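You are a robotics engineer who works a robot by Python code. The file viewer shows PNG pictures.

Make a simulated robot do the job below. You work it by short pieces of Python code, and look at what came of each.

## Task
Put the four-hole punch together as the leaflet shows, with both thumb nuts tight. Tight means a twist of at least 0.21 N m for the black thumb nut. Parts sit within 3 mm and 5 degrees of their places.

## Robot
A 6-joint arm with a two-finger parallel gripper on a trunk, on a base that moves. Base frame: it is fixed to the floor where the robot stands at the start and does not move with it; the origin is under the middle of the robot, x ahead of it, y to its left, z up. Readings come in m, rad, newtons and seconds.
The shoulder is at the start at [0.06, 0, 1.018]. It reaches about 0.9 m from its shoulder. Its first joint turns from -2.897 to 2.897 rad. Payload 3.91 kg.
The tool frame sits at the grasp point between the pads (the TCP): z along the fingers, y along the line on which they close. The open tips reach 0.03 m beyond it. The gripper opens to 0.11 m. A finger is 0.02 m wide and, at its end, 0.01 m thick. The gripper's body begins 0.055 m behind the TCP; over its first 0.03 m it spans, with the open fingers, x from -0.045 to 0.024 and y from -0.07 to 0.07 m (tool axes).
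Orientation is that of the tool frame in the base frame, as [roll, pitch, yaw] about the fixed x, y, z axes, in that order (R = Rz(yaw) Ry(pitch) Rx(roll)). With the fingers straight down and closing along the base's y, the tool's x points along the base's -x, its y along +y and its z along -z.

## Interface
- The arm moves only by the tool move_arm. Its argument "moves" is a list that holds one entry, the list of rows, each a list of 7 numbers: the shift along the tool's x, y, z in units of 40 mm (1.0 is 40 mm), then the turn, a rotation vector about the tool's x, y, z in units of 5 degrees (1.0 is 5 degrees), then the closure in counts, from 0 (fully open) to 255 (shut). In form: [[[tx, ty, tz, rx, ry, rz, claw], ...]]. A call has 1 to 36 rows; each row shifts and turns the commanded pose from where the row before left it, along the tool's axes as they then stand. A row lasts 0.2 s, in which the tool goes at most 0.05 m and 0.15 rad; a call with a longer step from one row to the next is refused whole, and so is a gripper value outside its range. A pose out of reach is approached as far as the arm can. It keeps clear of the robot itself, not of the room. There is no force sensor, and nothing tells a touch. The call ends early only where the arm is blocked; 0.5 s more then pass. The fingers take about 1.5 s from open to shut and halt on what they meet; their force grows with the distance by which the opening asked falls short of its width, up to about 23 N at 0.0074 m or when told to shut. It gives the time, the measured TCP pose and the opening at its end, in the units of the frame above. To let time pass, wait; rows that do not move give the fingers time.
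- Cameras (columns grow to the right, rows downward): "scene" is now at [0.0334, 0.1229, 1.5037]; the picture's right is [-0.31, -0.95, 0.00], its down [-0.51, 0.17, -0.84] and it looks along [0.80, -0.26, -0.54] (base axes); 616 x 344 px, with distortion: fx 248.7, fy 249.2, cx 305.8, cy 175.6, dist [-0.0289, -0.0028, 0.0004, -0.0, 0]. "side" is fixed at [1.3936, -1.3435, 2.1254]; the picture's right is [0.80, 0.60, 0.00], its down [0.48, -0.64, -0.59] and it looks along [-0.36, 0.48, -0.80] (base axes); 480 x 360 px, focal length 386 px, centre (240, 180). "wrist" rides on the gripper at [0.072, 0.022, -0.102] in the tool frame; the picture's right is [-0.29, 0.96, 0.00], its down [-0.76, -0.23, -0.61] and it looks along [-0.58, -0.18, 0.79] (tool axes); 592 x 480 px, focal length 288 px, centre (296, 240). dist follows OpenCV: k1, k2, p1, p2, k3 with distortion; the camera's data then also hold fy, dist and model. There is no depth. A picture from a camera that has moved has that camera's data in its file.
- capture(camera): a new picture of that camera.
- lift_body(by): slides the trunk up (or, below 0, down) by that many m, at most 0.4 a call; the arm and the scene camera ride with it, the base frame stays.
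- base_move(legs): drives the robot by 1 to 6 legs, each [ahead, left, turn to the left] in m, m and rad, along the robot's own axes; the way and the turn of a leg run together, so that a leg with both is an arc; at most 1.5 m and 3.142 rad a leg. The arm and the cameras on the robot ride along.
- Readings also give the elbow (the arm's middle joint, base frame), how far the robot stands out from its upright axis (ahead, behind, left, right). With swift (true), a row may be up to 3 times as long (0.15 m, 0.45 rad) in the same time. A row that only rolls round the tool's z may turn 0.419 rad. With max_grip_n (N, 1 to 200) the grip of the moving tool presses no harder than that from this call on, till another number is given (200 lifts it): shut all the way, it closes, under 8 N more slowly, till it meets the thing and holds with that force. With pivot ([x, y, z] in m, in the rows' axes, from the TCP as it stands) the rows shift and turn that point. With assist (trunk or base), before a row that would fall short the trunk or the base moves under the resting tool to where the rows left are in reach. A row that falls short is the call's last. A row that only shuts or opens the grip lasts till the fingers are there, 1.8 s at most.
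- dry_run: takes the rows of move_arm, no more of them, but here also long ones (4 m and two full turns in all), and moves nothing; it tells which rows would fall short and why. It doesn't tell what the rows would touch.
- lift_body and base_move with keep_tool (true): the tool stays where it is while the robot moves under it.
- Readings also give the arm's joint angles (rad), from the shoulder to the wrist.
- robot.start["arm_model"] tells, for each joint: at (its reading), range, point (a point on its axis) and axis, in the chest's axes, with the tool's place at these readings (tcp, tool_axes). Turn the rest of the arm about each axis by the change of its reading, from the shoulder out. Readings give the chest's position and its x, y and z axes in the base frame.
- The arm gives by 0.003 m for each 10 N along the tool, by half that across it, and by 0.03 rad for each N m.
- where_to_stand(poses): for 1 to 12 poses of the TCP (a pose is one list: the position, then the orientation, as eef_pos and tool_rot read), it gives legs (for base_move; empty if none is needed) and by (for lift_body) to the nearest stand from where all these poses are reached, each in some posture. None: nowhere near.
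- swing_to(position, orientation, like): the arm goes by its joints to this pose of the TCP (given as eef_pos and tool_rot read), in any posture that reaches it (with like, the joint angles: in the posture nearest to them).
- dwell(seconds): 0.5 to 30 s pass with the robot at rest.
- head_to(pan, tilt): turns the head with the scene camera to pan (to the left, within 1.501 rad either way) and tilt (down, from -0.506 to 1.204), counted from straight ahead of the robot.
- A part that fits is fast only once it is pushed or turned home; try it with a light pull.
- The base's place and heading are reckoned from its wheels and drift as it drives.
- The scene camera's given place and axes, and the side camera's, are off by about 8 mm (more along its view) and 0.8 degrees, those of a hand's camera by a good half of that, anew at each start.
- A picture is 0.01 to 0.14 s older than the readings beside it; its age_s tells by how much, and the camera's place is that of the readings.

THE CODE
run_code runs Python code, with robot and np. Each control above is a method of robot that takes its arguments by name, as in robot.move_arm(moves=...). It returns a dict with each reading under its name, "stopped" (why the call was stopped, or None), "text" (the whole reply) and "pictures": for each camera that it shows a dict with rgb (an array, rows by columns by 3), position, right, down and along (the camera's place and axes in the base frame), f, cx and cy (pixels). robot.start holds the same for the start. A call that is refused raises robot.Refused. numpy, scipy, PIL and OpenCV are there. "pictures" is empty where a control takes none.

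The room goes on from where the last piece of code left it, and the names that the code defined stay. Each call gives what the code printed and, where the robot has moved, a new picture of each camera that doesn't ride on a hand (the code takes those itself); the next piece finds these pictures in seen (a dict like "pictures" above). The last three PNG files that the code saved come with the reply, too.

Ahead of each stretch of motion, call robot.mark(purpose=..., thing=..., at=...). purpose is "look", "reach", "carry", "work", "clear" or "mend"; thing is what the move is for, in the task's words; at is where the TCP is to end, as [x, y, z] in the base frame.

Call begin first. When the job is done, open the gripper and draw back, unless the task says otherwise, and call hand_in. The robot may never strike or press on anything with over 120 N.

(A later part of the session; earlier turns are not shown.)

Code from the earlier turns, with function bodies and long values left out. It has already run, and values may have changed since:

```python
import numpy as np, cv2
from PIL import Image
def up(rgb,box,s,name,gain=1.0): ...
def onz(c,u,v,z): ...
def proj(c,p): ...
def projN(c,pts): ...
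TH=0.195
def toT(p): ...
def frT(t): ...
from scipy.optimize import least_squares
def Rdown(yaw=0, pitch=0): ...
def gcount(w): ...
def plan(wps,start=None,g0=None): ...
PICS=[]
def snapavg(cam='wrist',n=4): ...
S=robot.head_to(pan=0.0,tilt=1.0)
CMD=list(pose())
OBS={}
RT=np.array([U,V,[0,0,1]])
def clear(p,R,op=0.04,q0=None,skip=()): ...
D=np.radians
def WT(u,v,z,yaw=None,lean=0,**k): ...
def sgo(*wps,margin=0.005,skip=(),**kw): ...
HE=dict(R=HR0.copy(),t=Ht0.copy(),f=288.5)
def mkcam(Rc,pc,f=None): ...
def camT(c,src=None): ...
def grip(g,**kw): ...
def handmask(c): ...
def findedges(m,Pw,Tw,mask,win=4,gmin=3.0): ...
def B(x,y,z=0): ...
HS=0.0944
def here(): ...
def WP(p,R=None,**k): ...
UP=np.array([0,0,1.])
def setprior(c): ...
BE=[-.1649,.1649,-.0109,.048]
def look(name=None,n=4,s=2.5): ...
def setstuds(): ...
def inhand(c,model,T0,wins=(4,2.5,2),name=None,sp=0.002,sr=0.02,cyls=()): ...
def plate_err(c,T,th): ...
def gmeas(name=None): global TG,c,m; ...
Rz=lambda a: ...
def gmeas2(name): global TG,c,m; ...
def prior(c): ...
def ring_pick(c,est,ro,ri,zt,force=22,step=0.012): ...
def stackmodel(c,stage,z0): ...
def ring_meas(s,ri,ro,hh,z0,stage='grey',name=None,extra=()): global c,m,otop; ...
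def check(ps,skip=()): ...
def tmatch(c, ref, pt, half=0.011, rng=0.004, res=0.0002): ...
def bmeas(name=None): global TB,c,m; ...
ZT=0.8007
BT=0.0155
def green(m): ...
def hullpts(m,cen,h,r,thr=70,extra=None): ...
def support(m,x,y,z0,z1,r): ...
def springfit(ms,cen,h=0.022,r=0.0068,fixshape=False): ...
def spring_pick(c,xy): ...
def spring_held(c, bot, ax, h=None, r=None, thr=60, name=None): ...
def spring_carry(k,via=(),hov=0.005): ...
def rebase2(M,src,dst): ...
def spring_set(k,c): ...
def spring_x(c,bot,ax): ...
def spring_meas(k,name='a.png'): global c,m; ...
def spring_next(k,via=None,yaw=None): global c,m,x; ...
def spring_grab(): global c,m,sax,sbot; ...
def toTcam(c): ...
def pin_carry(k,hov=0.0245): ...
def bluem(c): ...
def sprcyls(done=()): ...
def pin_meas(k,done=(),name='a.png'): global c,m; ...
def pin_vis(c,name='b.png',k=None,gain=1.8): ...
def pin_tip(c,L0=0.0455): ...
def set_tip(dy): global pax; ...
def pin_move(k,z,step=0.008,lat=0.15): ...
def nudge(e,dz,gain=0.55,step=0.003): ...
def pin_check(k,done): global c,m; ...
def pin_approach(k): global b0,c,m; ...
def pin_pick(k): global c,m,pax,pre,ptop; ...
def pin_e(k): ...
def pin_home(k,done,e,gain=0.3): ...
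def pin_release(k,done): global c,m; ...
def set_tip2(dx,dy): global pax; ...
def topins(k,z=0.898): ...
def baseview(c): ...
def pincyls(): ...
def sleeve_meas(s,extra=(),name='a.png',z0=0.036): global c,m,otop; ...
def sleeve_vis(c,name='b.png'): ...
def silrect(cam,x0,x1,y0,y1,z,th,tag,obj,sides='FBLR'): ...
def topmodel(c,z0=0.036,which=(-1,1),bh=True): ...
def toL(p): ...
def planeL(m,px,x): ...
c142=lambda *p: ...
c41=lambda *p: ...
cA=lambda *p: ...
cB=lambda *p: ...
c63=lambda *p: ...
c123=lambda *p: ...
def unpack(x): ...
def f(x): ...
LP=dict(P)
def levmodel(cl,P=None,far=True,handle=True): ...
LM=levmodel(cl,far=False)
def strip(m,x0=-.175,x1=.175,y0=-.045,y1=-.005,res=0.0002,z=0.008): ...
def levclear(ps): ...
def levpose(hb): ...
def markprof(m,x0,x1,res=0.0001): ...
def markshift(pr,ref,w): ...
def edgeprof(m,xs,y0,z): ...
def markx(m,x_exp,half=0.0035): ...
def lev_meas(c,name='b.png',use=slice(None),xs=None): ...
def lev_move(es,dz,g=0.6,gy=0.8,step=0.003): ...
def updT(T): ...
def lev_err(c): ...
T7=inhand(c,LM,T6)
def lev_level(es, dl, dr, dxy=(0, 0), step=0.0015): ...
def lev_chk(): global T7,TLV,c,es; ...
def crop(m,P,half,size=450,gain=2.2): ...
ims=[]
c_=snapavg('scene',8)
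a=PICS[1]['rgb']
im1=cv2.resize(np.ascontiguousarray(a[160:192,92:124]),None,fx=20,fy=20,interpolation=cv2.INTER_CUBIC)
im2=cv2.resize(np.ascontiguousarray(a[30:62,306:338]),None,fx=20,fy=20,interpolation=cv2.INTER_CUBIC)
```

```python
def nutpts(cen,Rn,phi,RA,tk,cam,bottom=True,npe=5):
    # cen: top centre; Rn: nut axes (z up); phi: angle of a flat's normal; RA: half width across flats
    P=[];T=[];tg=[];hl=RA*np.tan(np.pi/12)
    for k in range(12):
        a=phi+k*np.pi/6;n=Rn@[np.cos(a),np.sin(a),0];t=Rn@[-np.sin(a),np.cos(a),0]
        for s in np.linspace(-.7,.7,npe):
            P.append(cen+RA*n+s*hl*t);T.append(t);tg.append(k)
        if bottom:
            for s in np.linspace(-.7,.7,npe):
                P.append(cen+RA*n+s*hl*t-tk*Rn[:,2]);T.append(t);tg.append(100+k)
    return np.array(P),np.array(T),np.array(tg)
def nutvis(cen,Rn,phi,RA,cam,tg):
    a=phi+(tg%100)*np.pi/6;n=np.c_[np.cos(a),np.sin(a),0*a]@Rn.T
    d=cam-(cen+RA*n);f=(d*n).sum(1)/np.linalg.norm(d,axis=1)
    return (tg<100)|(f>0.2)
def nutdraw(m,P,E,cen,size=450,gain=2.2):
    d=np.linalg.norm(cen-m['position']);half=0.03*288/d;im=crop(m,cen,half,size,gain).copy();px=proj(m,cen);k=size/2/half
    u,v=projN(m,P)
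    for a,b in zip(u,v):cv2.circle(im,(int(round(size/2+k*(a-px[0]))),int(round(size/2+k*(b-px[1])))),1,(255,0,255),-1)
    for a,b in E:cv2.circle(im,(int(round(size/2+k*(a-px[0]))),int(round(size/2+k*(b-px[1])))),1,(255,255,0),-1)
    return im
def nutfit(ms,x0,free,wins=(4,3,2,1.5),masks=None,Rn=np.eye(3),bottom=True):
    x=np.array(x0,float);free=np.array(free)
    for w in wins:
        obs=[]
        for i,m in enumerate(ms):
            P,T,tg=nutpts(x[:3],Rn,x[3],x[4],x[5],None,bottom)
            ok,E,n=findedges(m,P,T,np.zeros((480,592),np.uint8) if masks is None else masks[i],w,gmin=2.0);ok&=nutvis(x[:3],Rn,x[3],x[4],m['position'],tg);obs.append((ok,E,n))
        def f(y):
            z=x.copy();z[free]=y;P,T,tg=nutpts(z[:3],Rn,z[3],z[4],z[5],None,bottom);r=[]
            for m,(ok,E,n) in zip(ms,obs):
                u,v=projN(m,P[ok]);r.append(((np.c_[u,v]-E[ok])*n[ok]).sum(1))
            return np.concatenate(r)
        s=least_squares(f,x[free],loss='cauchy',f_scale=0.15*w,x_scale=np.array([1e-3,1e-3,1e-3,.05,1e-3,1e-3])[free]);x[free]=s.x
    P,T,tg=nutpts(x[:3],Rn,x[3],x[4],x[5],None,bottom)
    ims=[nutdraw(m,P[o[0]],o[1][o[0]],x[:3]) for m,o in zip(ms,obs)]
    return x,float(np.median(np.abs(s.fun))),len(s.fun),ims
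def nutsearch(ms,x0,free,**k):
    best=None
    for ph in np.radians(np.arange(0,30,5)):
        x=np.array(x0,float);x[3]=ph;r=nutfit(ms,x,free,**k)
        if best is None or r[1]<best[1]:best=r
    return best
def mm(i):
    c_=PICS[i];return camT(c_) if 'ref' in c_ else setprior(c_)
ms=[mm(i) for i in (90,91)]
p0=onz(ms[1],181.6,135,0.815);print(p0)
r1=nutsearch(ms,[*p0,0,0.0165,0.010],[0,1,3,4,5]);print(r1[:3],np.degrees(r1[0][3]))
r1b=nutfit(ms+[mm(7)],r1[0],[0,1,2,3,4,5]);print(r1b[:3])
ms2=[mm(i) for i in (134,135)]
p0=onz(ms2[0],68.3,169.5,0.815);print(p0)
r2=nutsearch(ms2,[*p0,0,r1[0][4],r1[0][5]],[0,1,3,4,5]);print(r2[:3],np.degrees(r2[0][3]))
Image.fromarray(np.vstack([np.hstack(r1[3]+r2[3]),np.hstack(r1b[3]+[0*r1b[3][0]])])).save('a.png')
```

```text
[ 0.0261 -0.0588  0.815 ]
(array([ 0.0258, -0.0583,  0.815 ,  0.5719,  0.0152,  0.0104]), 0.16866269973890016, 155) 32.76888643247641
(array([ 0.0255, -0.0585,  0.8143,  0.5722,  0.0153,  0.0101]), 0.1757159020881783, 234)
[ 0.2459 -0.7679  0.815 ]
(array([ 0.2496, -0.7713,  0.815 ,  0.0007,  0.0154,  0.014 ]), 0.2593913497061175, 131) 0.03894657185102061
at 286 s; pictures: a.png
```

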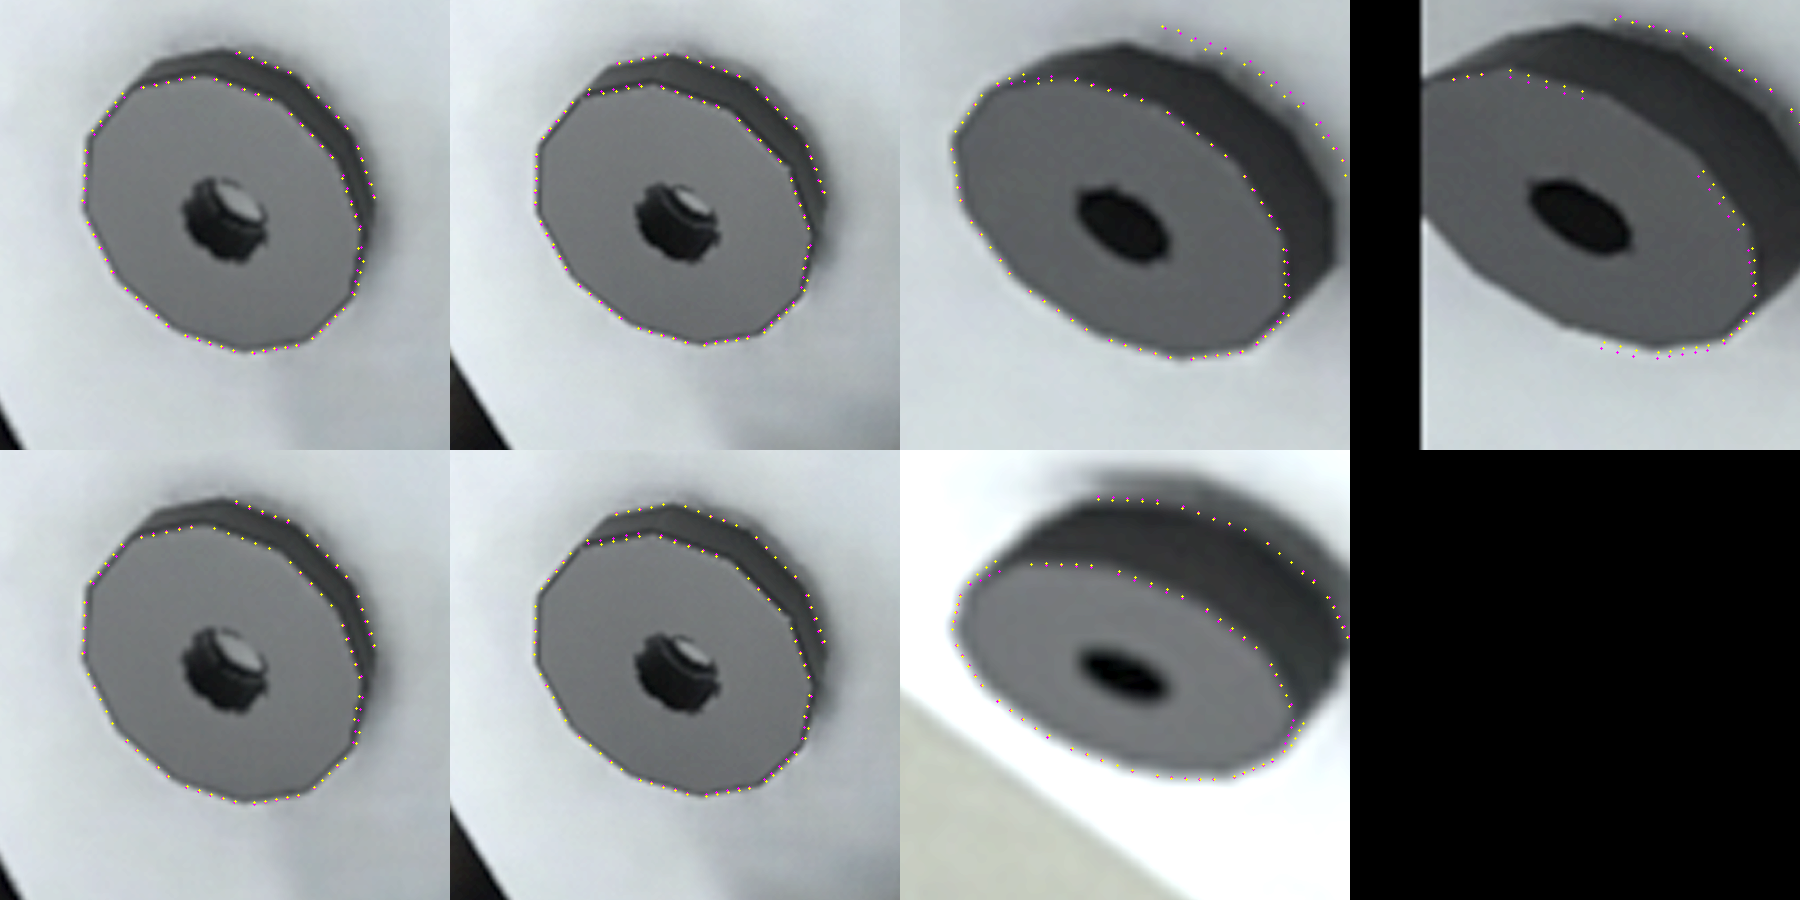

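```python
N1=r1b[0].copy();N2=r2[0].copy();N2[5]=0.010
ZF=0.0736
def LB(x,y,z):return B(x,0.025+y,ZF+z)
H=[]
for x in np.arange(-.055,.0551,.004):
    for a in np.arange(0,2*np.pi,.4):H.append(LB(x,LP['hy']+LP['hr']*np.cos(a),LP['hz']+LP['hr']*np.sin(a)))
for x in(-.0625,-.055,.055,.0625):
    for (y0,z0),(y1,z1) in(((LP['ay'],LP['az']),(LP['ky'],LP['az'])),((LP['ky'],LP['az']),(LP['ty'],LP['tz'])),((LP['ty'],LP['tz']),(LP['Ay'],LP['Az'])),((LP['Ay'],LP['Az']),(-.02,0))):
        for t in np.linspace(0,1,25):H.append(LB(x,y0+(y1-y0)*t,z0+(z1-z0)*t))
HANDLE=np.array(H)
OBS['handle']=HANDLE
for s in(-1,1):
    print('stud',s)
    for yaw in range(-180,211,15):
        out=[]
        for zz in(ZF+0.004+0.030,HS+0.004+0.030):
            q0=np.array(S['joint angles']);q0[6]=-q0[0]-D(yaw)
            q,e,o=clear(frT(B(s*.15,.025,zz)),Rdown(D(yaw)),0.04,q0,('stud',))
            out.append({k:v for k,v in o.items() if v[1]<0.045})
        print(yaw,q[6].round(2),round(e,4),out)
```

```text
stud -1
-180 3.0 0.1308 [{'wall': ('cam', 0.025), 'handle': ('body', 0.04)}, {'wall': ('cam', 0.025)}]
-165 3.0 0.0788 [{'wall': ('cam', 0.021), 'handle': ('body', 0.037)}, {'wall': ('cam', 0.021)}]
-150 3.0 0.019 [{'wall': ('cam', 0.024)}, {'wall': ('cam', 0.024)}]
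-135 2.82 0.0 [{'wall': ('cam', 0.032)}, {'wall': ('cam', 0.032)}]
-120 2.56 0.0 [{'mailer': ('cam', 0.038)}, {'mailer': ('cam', 0.037)}]
-105 2.3 0.0 [{'mailer': ('cam', 0.024)}, {'mailer': ('cam', 0.026)}]
-90 2.04 0.0 [{'mailer': ('cam', 0.022)}, {'mailer': ('cam', 0.028)}]
-75 1.77 0.0 [{'mailer': ('cam', 0.033), 'handle': ('body', 0.04)}, {'mailer': ('cam', 0.041)}]
-60 1.51 0.0 [{'handle': ('body', 0.037)}, {}]
-45 1.25 0.0 [{}, {}]
-30 0.99 0.0 [{}, {}]
-15 0.73 0.0 [{}, {}]
0 0.46 0.0 [{}, {}]
15 0.2 0.0 [{}, {}]
30 -0.06 0.0 [{}, {}]
45 -0.32 0.0 [{}, {}]
60 -0.58 0.0 [{}, {}]
75 -0.84 0.0 [{}, {}]
90 -1.11 0.0 [{}, {}]
105 -1.37 0.0 [{}, {}]
120 -1.63 0.0 [{}, {}]
135 -1.89 0.0 [{}, {}]
150 -2.15 0.0 [{}, {}]
165 -2.42 0.0 [{'wall': ('cam', 0.034)}, {'wall': ('cam', 0.034)}]
180 -2.68 0.0 [{'wall': ('cam', 0.025), 'handle': ('body', 0.04)}, {'wall': ('cam', 0.025)}]
195 -2.94 0.0 [{'wall': ('cam', 0.021), 'handle': ('body', 0.037)}, {'wall': ('cam', 0.021)}]
210 -3.0 0.0467 [{'wall': ('cam', 0.024)}, {'wall': ('cam', 0.024)}]
stud 1
-180 3.0 0.0289 [{'wall': ('cam', -0.014), 'handle': ('body', 0.037)}, {'wall': ('cam', -0.015)}]
-165 2.87 0.0 [{'wall': ('cam', -0.016), 'handle': ('body', 0.04)}, {'wall': ('cam', -0.017)}]
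-150 2.61 0.0 [{'wall': ('cam', -0.014)}, {'wall': ('cam', -0.015)}]
-135 2.35 0.0 [{'wall': ('cam', -0.008)}, {'wall': ('cam', -0.008)}]
-120 2.08 0.0 [{'wall': ('cam', 0.005)}, {'wall': ('cam', 0.005)}]
-105 1.82 0.0 [{'wall': ('body2', 0.022)}, {'wall': ('body2', 0.022)}]
-90 1.56 0.0 [{'wall': ('body2', 0.027)}, {'wall': ('body2', 0.027)}]
-75 1.3 0.0 [{'wall': ('body2', 0.018)}, {'wall': ('body2', 0.018)}]
-60 1.04 0.0 [{'wall': ('body2', 0.013)}, {'wall': ('body2', 0.013)}]
-45 0.78 0.0 [{'wall': ('body2', 0.014)}, {'wall': ('body2', 0.014)}]
-30 0.51 0.0 [{'wall': ('body2', 0.019)}, {'wall': ('body2', 0.019)}]
-15 0.25 0.0 [{'wall': ('body2', 0.029)}, {'wall': ('body2', 0.029)}]
0 -0.01 0.0 [{'wall': ('body', 0.044)}, {'wall': ('body', 0.044)}]
15 -0.27 0.0 [{'wall': ('body2', 0.029)}, {'wall': ('body2', 0.029)}]
30 -0.53 0.0 [{'wall': ('body2', 0.019)}, {'wall': ('body2', 0.019)}]
45 -0.8 0.0 [{'wall': ('body2', 0.014)}, {'wall': ('body2', 0.014)}]
60 -1.06 0.0 [{'wall': ('body2', 0.013)}, {'wall': ('body2', 0.013)}]
75 -1.32 0.0 [{'wall': ('body2', 0.018), 'handle': ('body', 0.037)}, {'wall': ('body2', 0.018)}]
90 -1.58 0.0 [{'wall': ('body2', 0.027), 'handle': ('body', 0.04)}, {'wall': ('body2', 0.027)}]
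105 -1.84 0.0 [{'wall': ('body2', 0.022)}, {'wall': ('body2', 0.022)}]
120 -2.1 0.0 [{'wall': ('body2', 0.021)}, {'wall': ('body2', 0.021)}]
135 -2.37 0.0 [{'wall': ('body2', 0.024)}, {'wall': ('body2', 0.024)}]
150 -2.63 0.0 [{'wall': ('cam', 0.009)}, {'wall': ('cam', 0.009)}]
165 -2.89 0.0 [{'wall': ('cam', -0.005)}, {'wall': ('cam', -0.005)}]
180 -3.0 0.0333 [{'wall': ('cam', -0.014), 'handle': ('body', 0.037)}, {'wall': ('cam', -0.015)}]
195 -3.0 0.0884 [{'wall': ('cam', -0.016), 'handle': ('body', 0.04)}, {'wall': ('cam', -0.017)}]
210 -3.0 0.1347 [{'wall': ('cam', -0.014)}, {'wall': ('cam', -0.015)}]
at 286 s; pictures: none, as the robot has not moved
```

```python
p0=here();g56=gcount(0.056)
Rl=CMD[1].copy()
wps=[WP(p0+0.105*UP,Rl,g=g56,r=0.012,step=0.03),WT(0.43,-0.15,1.03,50,g=gcount(0.052),step=0.04)]
robot.mark(purpose='clear',thing='red lever unit',at=[float(x) for x in frT(p0+0.105*UP)])
grip(g56)
c=look('a.png')
T7b=inhand(c,LM,T7)
ps=plan(wps);print(check(ps,('stud',)))
for p,R,g in ps:print(toT(p),clear(p,R,0.056,None,('stud','leaf','mailer'))[2])
```

```text
t 286.9 T [ 0.4674 -0.2407  0.9169] err mm [ 1.5  2.2 -2.3] rot deg [-0.28 -0.05 -0.18] open 0.0559 q [-0.241, 1.189, 0.0, 0.866, -0.033, 1.086, -1.443] chestz 1.1427
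pic 162
inhand n 169 med 0.26 t [-0.0001 -0.0071  0.0213] change [-0.35  0.46 -2.86] [ 0.73 -0.43 -0.04] {'ha': 0.1, 'hb': -0.34, 'ni': 0.08, 'nis': -0.22, 'no': -0.21, 'nos': 0.42, 'pb': 0.89, 'pf': 0.12, 'yb': -0.01, 'yf': -0.18}
11 rows; ik 0.0 {'handle': ('f', 0.005)} elbow 0.85 J6 1.1 J7 -1.45 -0.47
(0.005, np.float64(2.007878196365433e-09))
[ 0.4659 -0.2429  0.933 ] {'wall': ('body2', 0.054), 'handle': ('f', 0.005)}
[ 0.4659 -0.2429  0.9606] {'wall': ('body2', 0.054), 'handle': ('f', 0.006)}
[ 0.4659 -0.2429  0.9882] {'wall': ('body2', 0.054), 'handle': ('f', 0.006)}
[ 0.4658 -0.2426  1.0158] {'wall': ('body2', 0.054), 'handle': ('f', 0.019)}
[ 0.4605 -0.2289  1.0251] {'wall': ('body2', 0.063), 'handle': ('f', 0.026)}
[ 0.455  -0.2146  1.026 ] {'wall': ('body2', 0.063), 'handle': ('f', 0.026)}
[ 0.4494 -0.2002  1.0269] {'wall': ('body2', 0.065), 'handle': ('f', 0.026)}
[ 0.4439 -0.1859  1.0278] {'wall': ('body2', 0.067), 'handle': ('f', 0.03)}
[ 0.4383 -0.1715  1.0287] {'wall': ('body2', 0.071), 'handle': ('f', 0.038)}
[ 0.4328 -0.1572  1.0296] {'wall': ('body2', 0.076), 'handle': ('f', 0.051)}
[ 0.43 -0.15  1.03] {'wall': ('body2', 0.079), 'handle': ('f', 0.051)}
at 287 s; pictures: scene, side, a.png
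```

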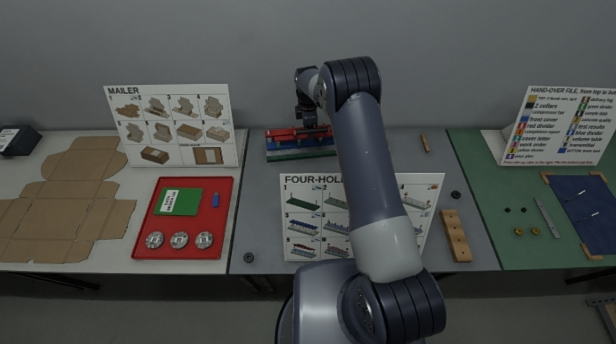

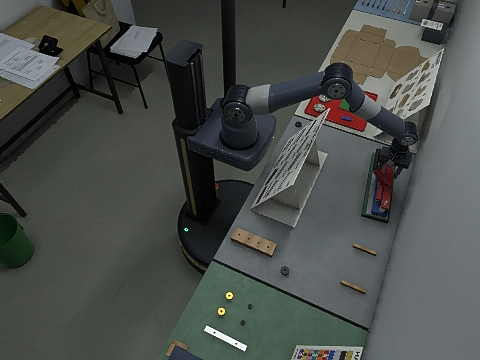

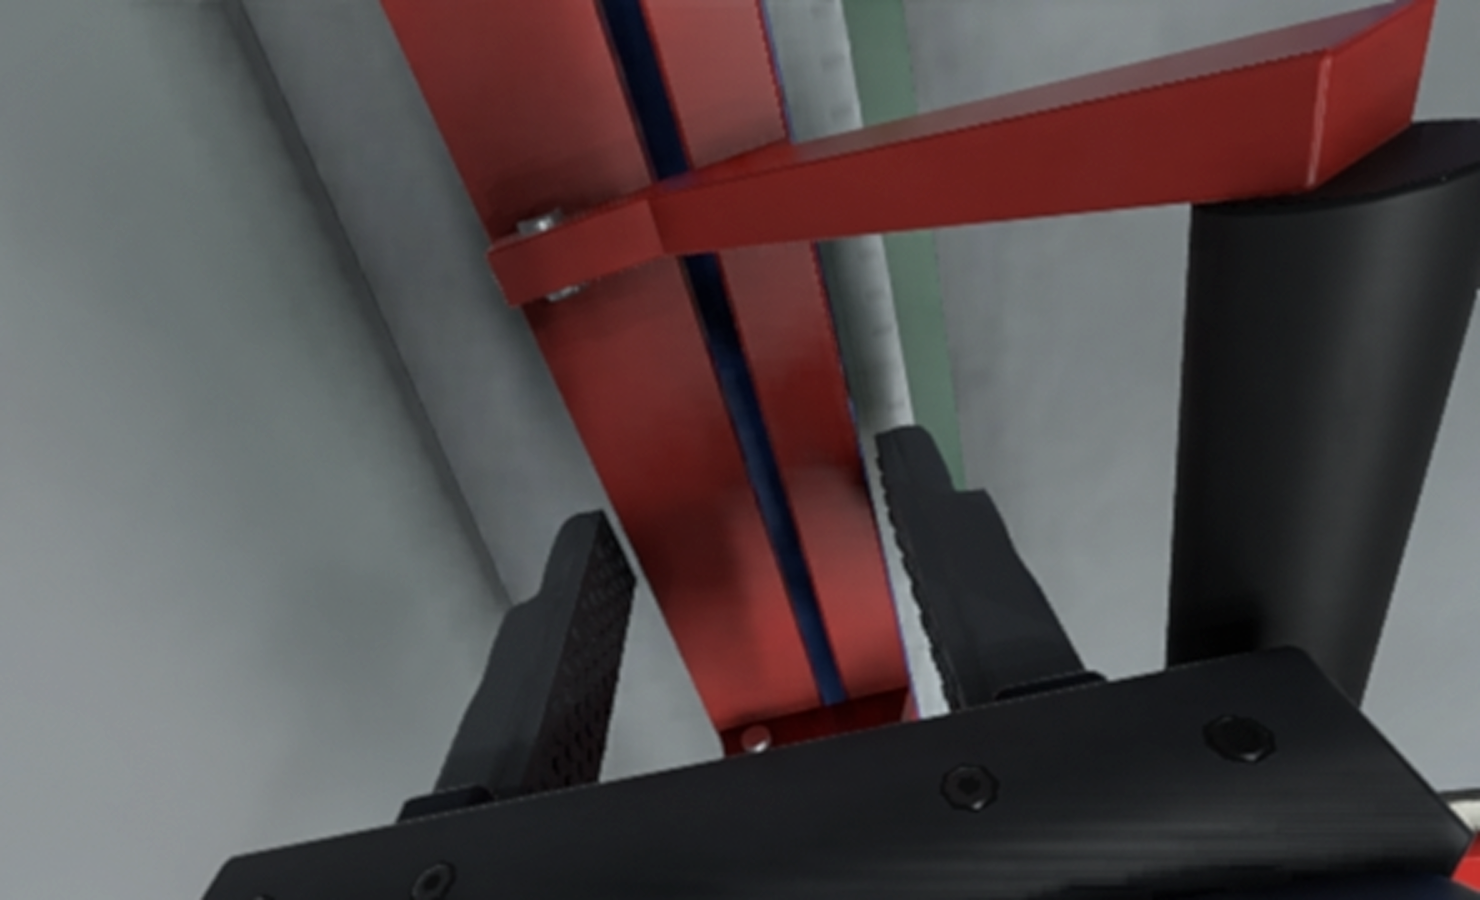

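```python
wps=[WP(p0+0.105*UP,Rl,g=g56,r=0.012,step=0.03),WT(0.41,-0.165,1.015,50,g=gcount(0.052),step=0.04)]
pe,Re=np.array([0.41,-0.165,1.015]),RT@Rdown(D(50))
m_=mkcam(Re@HE['R'],pe+Re@HE['t'])
for s in(-1,1):print(proj(m_,B(s*.15,.025,HS)))
sgo(*wps,margin=0.004,skip=('stud',))
robot.mark(purpose='reach',thing='black thumb nut',at=[float(x) for x in frT([N1[0],N1[1],ZT+0.0335])])
c=look('a.png');cL=c
```

```text
[336.5418 239.341 ]
[-85.8696  72.3508]
11 rows; ik 0.0 {'handle': ('f', 0.005)} elbow 0.85 J6 1.1 J7 -1.45 -0.48
t 289.5 T [ 0.4121 -0.1637  1.0131] err mm [ 2.1  1.3 -1.9] rot deg [-0.16  0.19 -0.18] open 0.052 q [-0.384, 0.967, 0.0, 0.991, 0.0, 1.185, -0.482] chestz 1.1427
pic 163
at 290 s; pictures: scene, side, a.png
```

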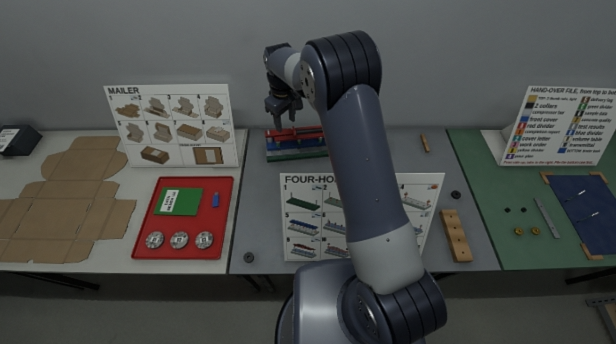

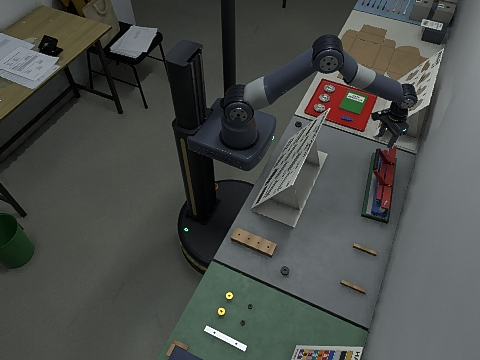

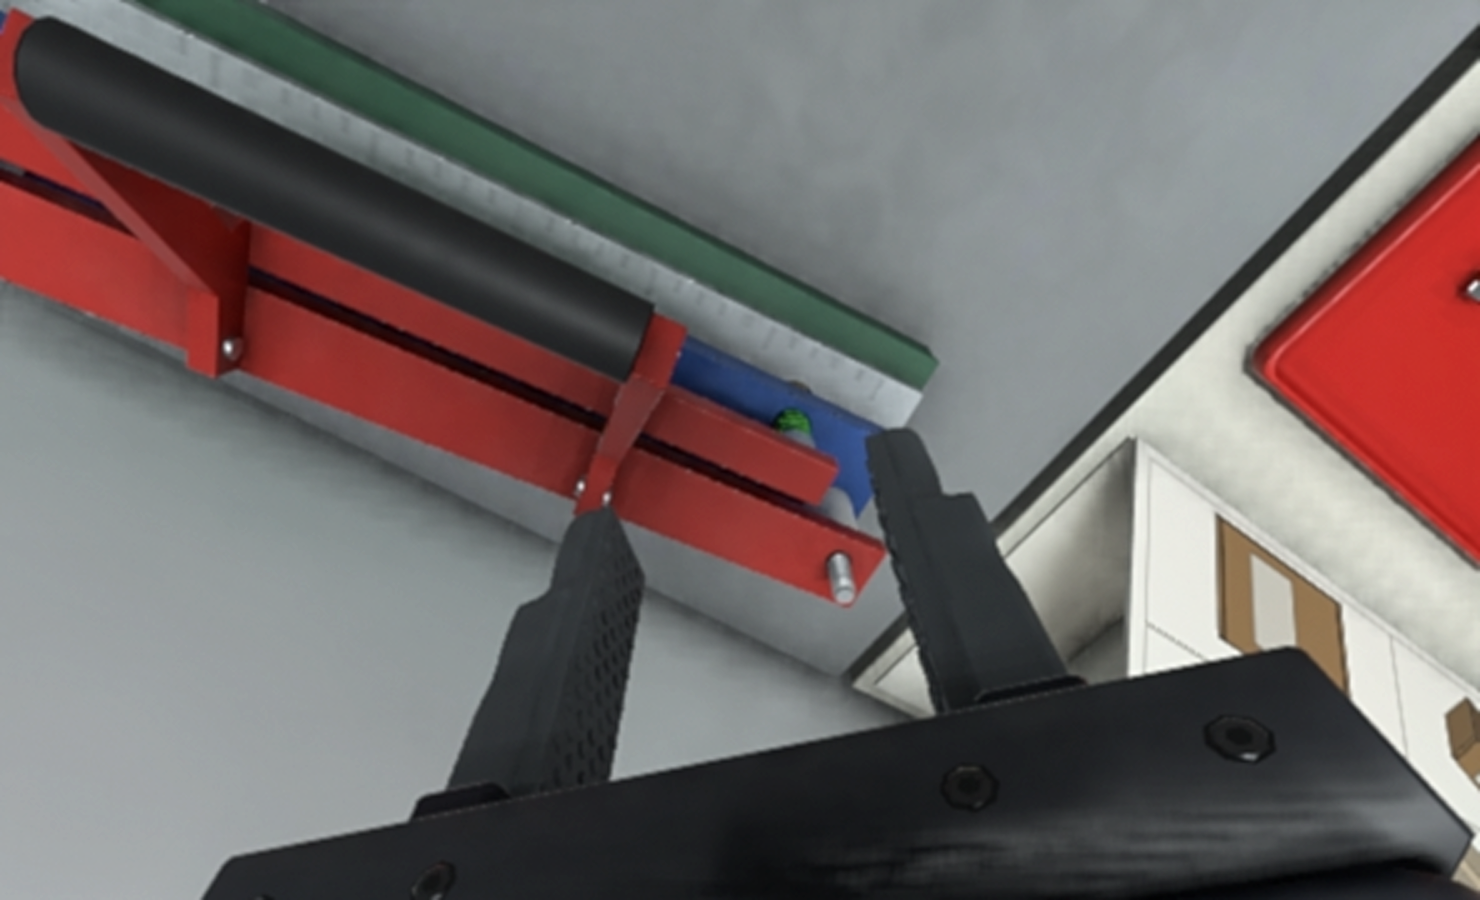

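```python
m=setprior(cL)
for px in[(200,520),(780,660),(700,625),(400,470),(330,435),(845,676),(1137,438),(855,685)]:
    print(px,onz(m,(px[0]+.5)/2.5-.5,(px[1]+.5)/2.5-.5,ZT))
m2=camT(PICS[160])
for px in[(222,0),(245,0),(400,380),(415,380),(510,600)]:print(px,onz(m2,(px[0]+.5)/2.5-.5,(px[1]+.5)/2.5-.5,ZT))
print(BE,BT,OBS['wall'].min(0),OBS['wall'].max(0),OBS['mailer'].min(0),OBS['mailer'].max(0))
cs=snapavg('scene',8);up(cs['rgb'],(255,115,350,172),16,'a.png',1.5)
up(cL['rgb'],(290,140,390,260),10,'b.png',1.4)
```

```text
(200, 520) [ 0.6563 -0.3332  0.8007]
(780, 660) [ 0.5744 -0.0315  0.8007]
(700, 625) [ 0.5772 -0.0848  0.8007]
(400, 470) [ 0.5731 -0.2567  0.8007]
(330, 435) [ 0.5729 -0.2898  0.8007]
(845, 676) [0.5638 0.0086 0.8007]
(1137, 438) [0.3678 0.0286 0.8007]
(855, 685) [0.5664 0.0183 0.8007]
(222, 0) [ 0.5777 -0.35    0.8007]
(245, 0) [ 0.5723 -0.3492  0.8007]
(400, 380) [ 0.5756 -0.2567  0.8007]
(415, 380) [ 0.5709 -0.2559  0.8007]
(510, 600) [ 0.571  -0.1693  0.8007]
[-0.1649, 0.1649, -0.0109, 0.048] 0.0155 [ 0.585 -0.95   0.8  ] [0.585 0.098 1.4  ] [0.37  0.025 0.8  ] [0.523 0.3   1.069]
pic 164
at 290 s; pictures: a.png, b.png
```

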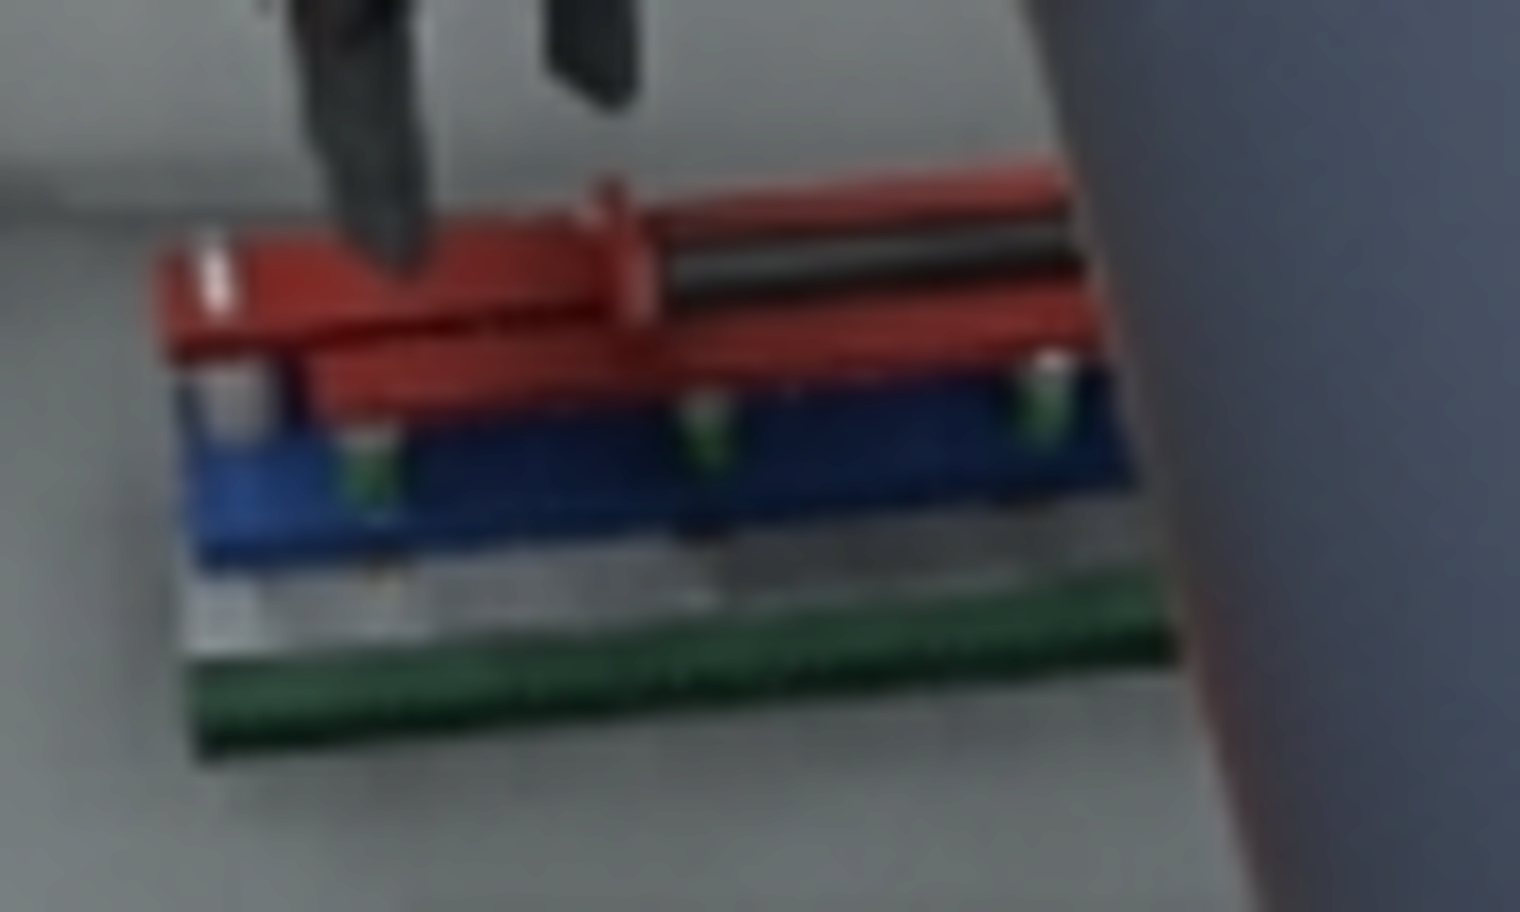

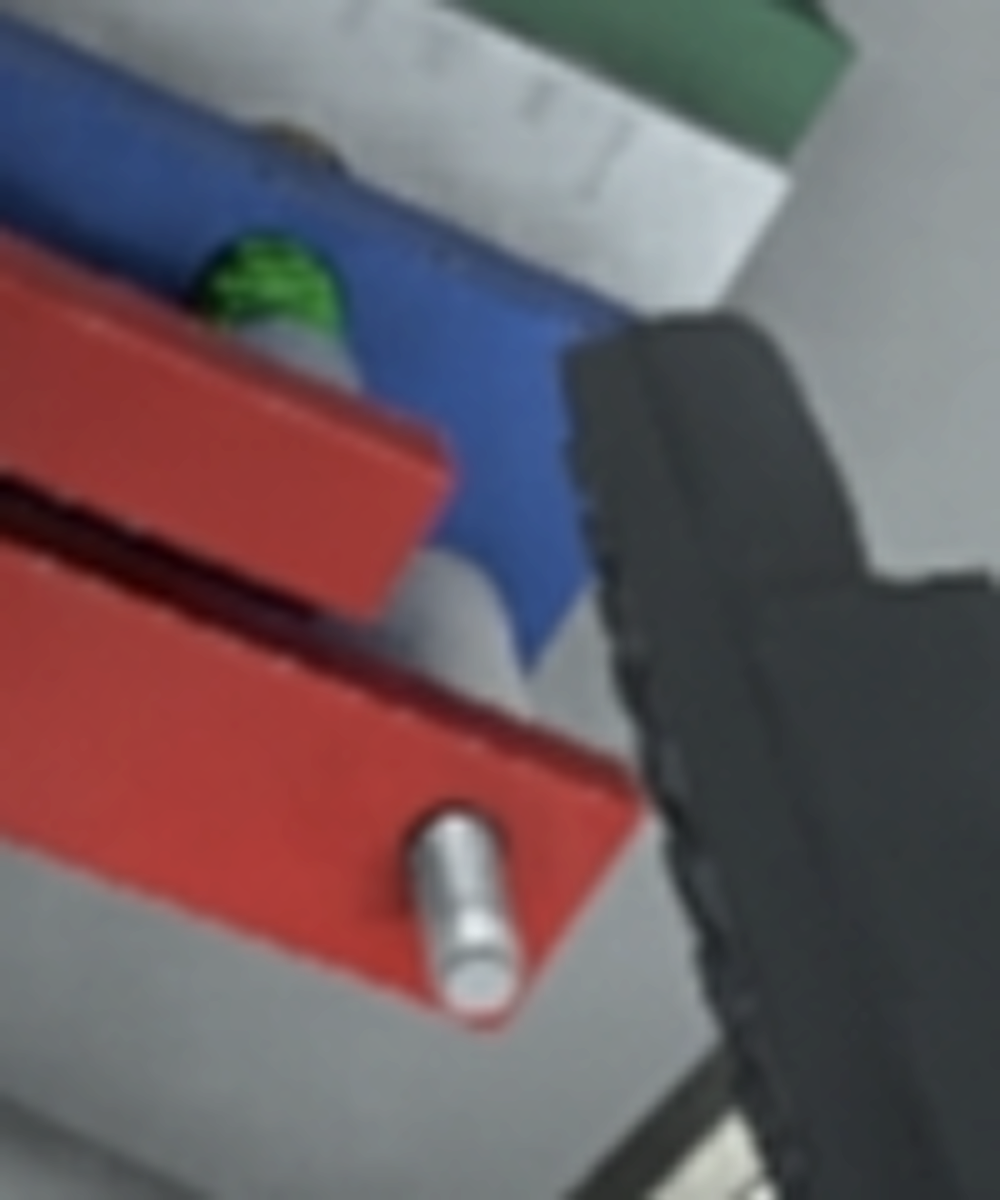

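```python
from scipy.ndimage import gaussian_filter,binary_erosion
def wallimg(c_,uw,v0=-0.62,v1=0.0,z0=0.81,z1=1.0,res=0.001):
    m=camT(c_);vv,zz=np.meshgrid(np.arange(v1,v0,-res),np.arange(z1,z0,-res));P=np.stack([0*vv+uw,vv,zz],-1)
    u,v=projN(m,P);u=u.astype(np.float32);v=v.astype(np.float32)
    im=cv2.remap(c_['rgb'].astype(np.float32),u,v,cv2.INTER_LINEAR,borderValue=0);mk=cv2.remap(handmask(c_),u,v,cv2.INTER_NEAREST,borderValue=1)
    return im,mk
cand=[]
for c_ in PICS:
    if c_['cam']!='wrist':continue
    im,mk=wallimg(c_,0.58,res=0.005);n=(mk==0).sum()
    if n>500 and toT(c_['position'])[0]>0.3:cand.append((c_['id'],int(n),toT(c_['position']).round(2).tolist()))
print(cand)
ids=[x[0] for x in cand][::max(1,len(cand)//8)][:8]
rows=[]
for i in ids:
    im,mk=wallimg(PICS[i],0.58);g=im.mean(2);w=(mk==0)*1.0;lo=gaussian_filter(g*w,15)/(gaussian_filter(w,15)+1e-6);rows.append(np.clip(128+(gaussian_filter(g,1.5)-lo)*25*w,0,255))
Image.fromarray(np.vstack([np.hstack(rows[i:i+2]) for i in range(0,len(rows)-1,2)]).astype(np.uint8)).save('a.png');print(ids)
```

```text
[(6, 700, [0.33, -0.21, 1.1]), (45, 972, [0.45, -0.32, 1.06]), (46, 911, [0.45, -0.32, 1.05]), (47, 860, [0.45, -0.32, 1.04]), (54, 1141, [0.39, -0.07, 1.05]), (55, 976, [0.38, -0.07, 1.04]), (59, 1184, [0.42, -0.37, 1.05]), (60, 1076, [0.42, -0.37, 1.04]), (65, 1043, [0.46, -0.32, 1.06]), (66, 1000, [0.46, -0.32, 1.05]), (67, 945, [0.46, -0.32, 1.04]), (100, 915, [0.36, -0.11, 1.05]), (101, 528, [0.36, -0.11, 1.02]), (102, 518, [0.36, -0.11, 1.02]), (109, 1095, [0.37, -0.19, 1.05]), (110, 621, [0.37, -0.19, 1.02]), (116, 1339, [0.38, -0.27, 1.05]), (117, 880, [0.38, -0.27, 1.02]), (118, 575, [0.38, -0.27, 1.01]), (119, 549, [0.38, -0.27, 1.01]), (123, 1233, [0.4, -0.35, 1.05]), (124, 754, [0.4, -0.35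, 1.02]), (125, 561, [0.4, -0.35, 1.01]), (126, 538, [0.4, -0.35, 1.01]), (129, 1286, [0.38, -0.08, 1.07]), (130, 1273, [0.38, -0.08, 1.07]), (131, 1064, [0.38, -0.08, 1.05]), (136, 1672, [0.42, -0.38, 1.07]), (137, 1617, [0.42, -0.38, 1.06]), (138, 1416, [0.42, -0.38, 1.05]), (139, 738, [0.42, -0.38, 1.0]), (141, 707, [0.42, -0.38, 1.0]), (147, 1072, [0.46, -0.32, 1.06]), (150, 1060, [0.46, -0.32, 1.05]), (151, 1048, [0.46, -0.32, 1.05]), (152, 1004, [0.46, -0.32, 1.05]), (154, 916, [0.46, -0.32, 1.03]), (155, 869, [0.46, -0.32, 1.03]), (157, 857, [0.46, -0.32, 1.03]), (158, 840, [0.46, -0.31, 1.02]), (159, 832, [0.46, -0.31, 1.02]), (160, 827, [0.46, -0.31, 1.02]), (162, 796, [0.45, -0.31, 1.02]), (163, 1405, [0.35, -0.2, 1.12])]
[6, 55, 67, 110, 123, 130, 139, 152]
at 290 s; pictures: a.png
```

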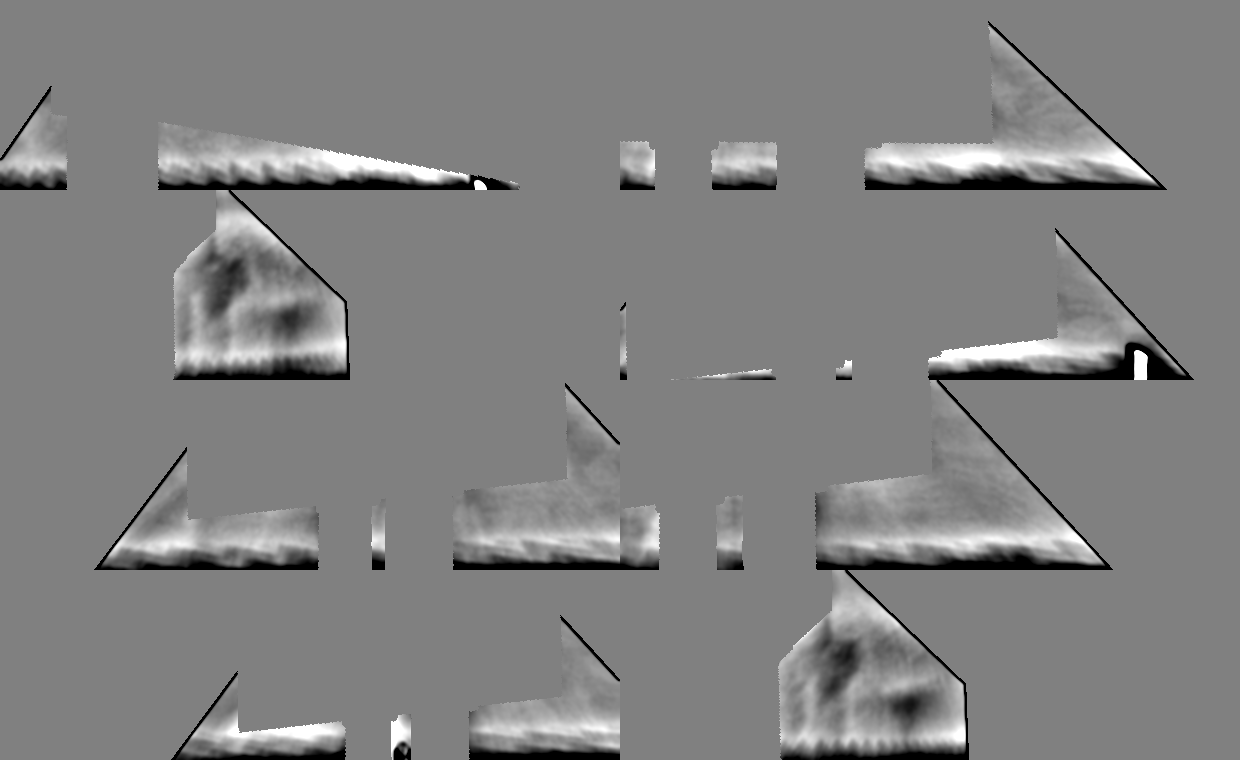

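```python
st=robot.start['pictures']
up(st['scene']['rgb'],(0,0,616,344),2.6,'a.png',1.8)
up(PICS[3]['rgb'],(0,0,616,344),2.6,'b.png',1.8)
cs=snapavg('side',8);up(cs['rgb'],(200,0,480,360),4,'c.png',1.6)
print(TH)
```

```text
pic 165
0.195
at 290 s; pictures: a.png, b.png, c.png
```

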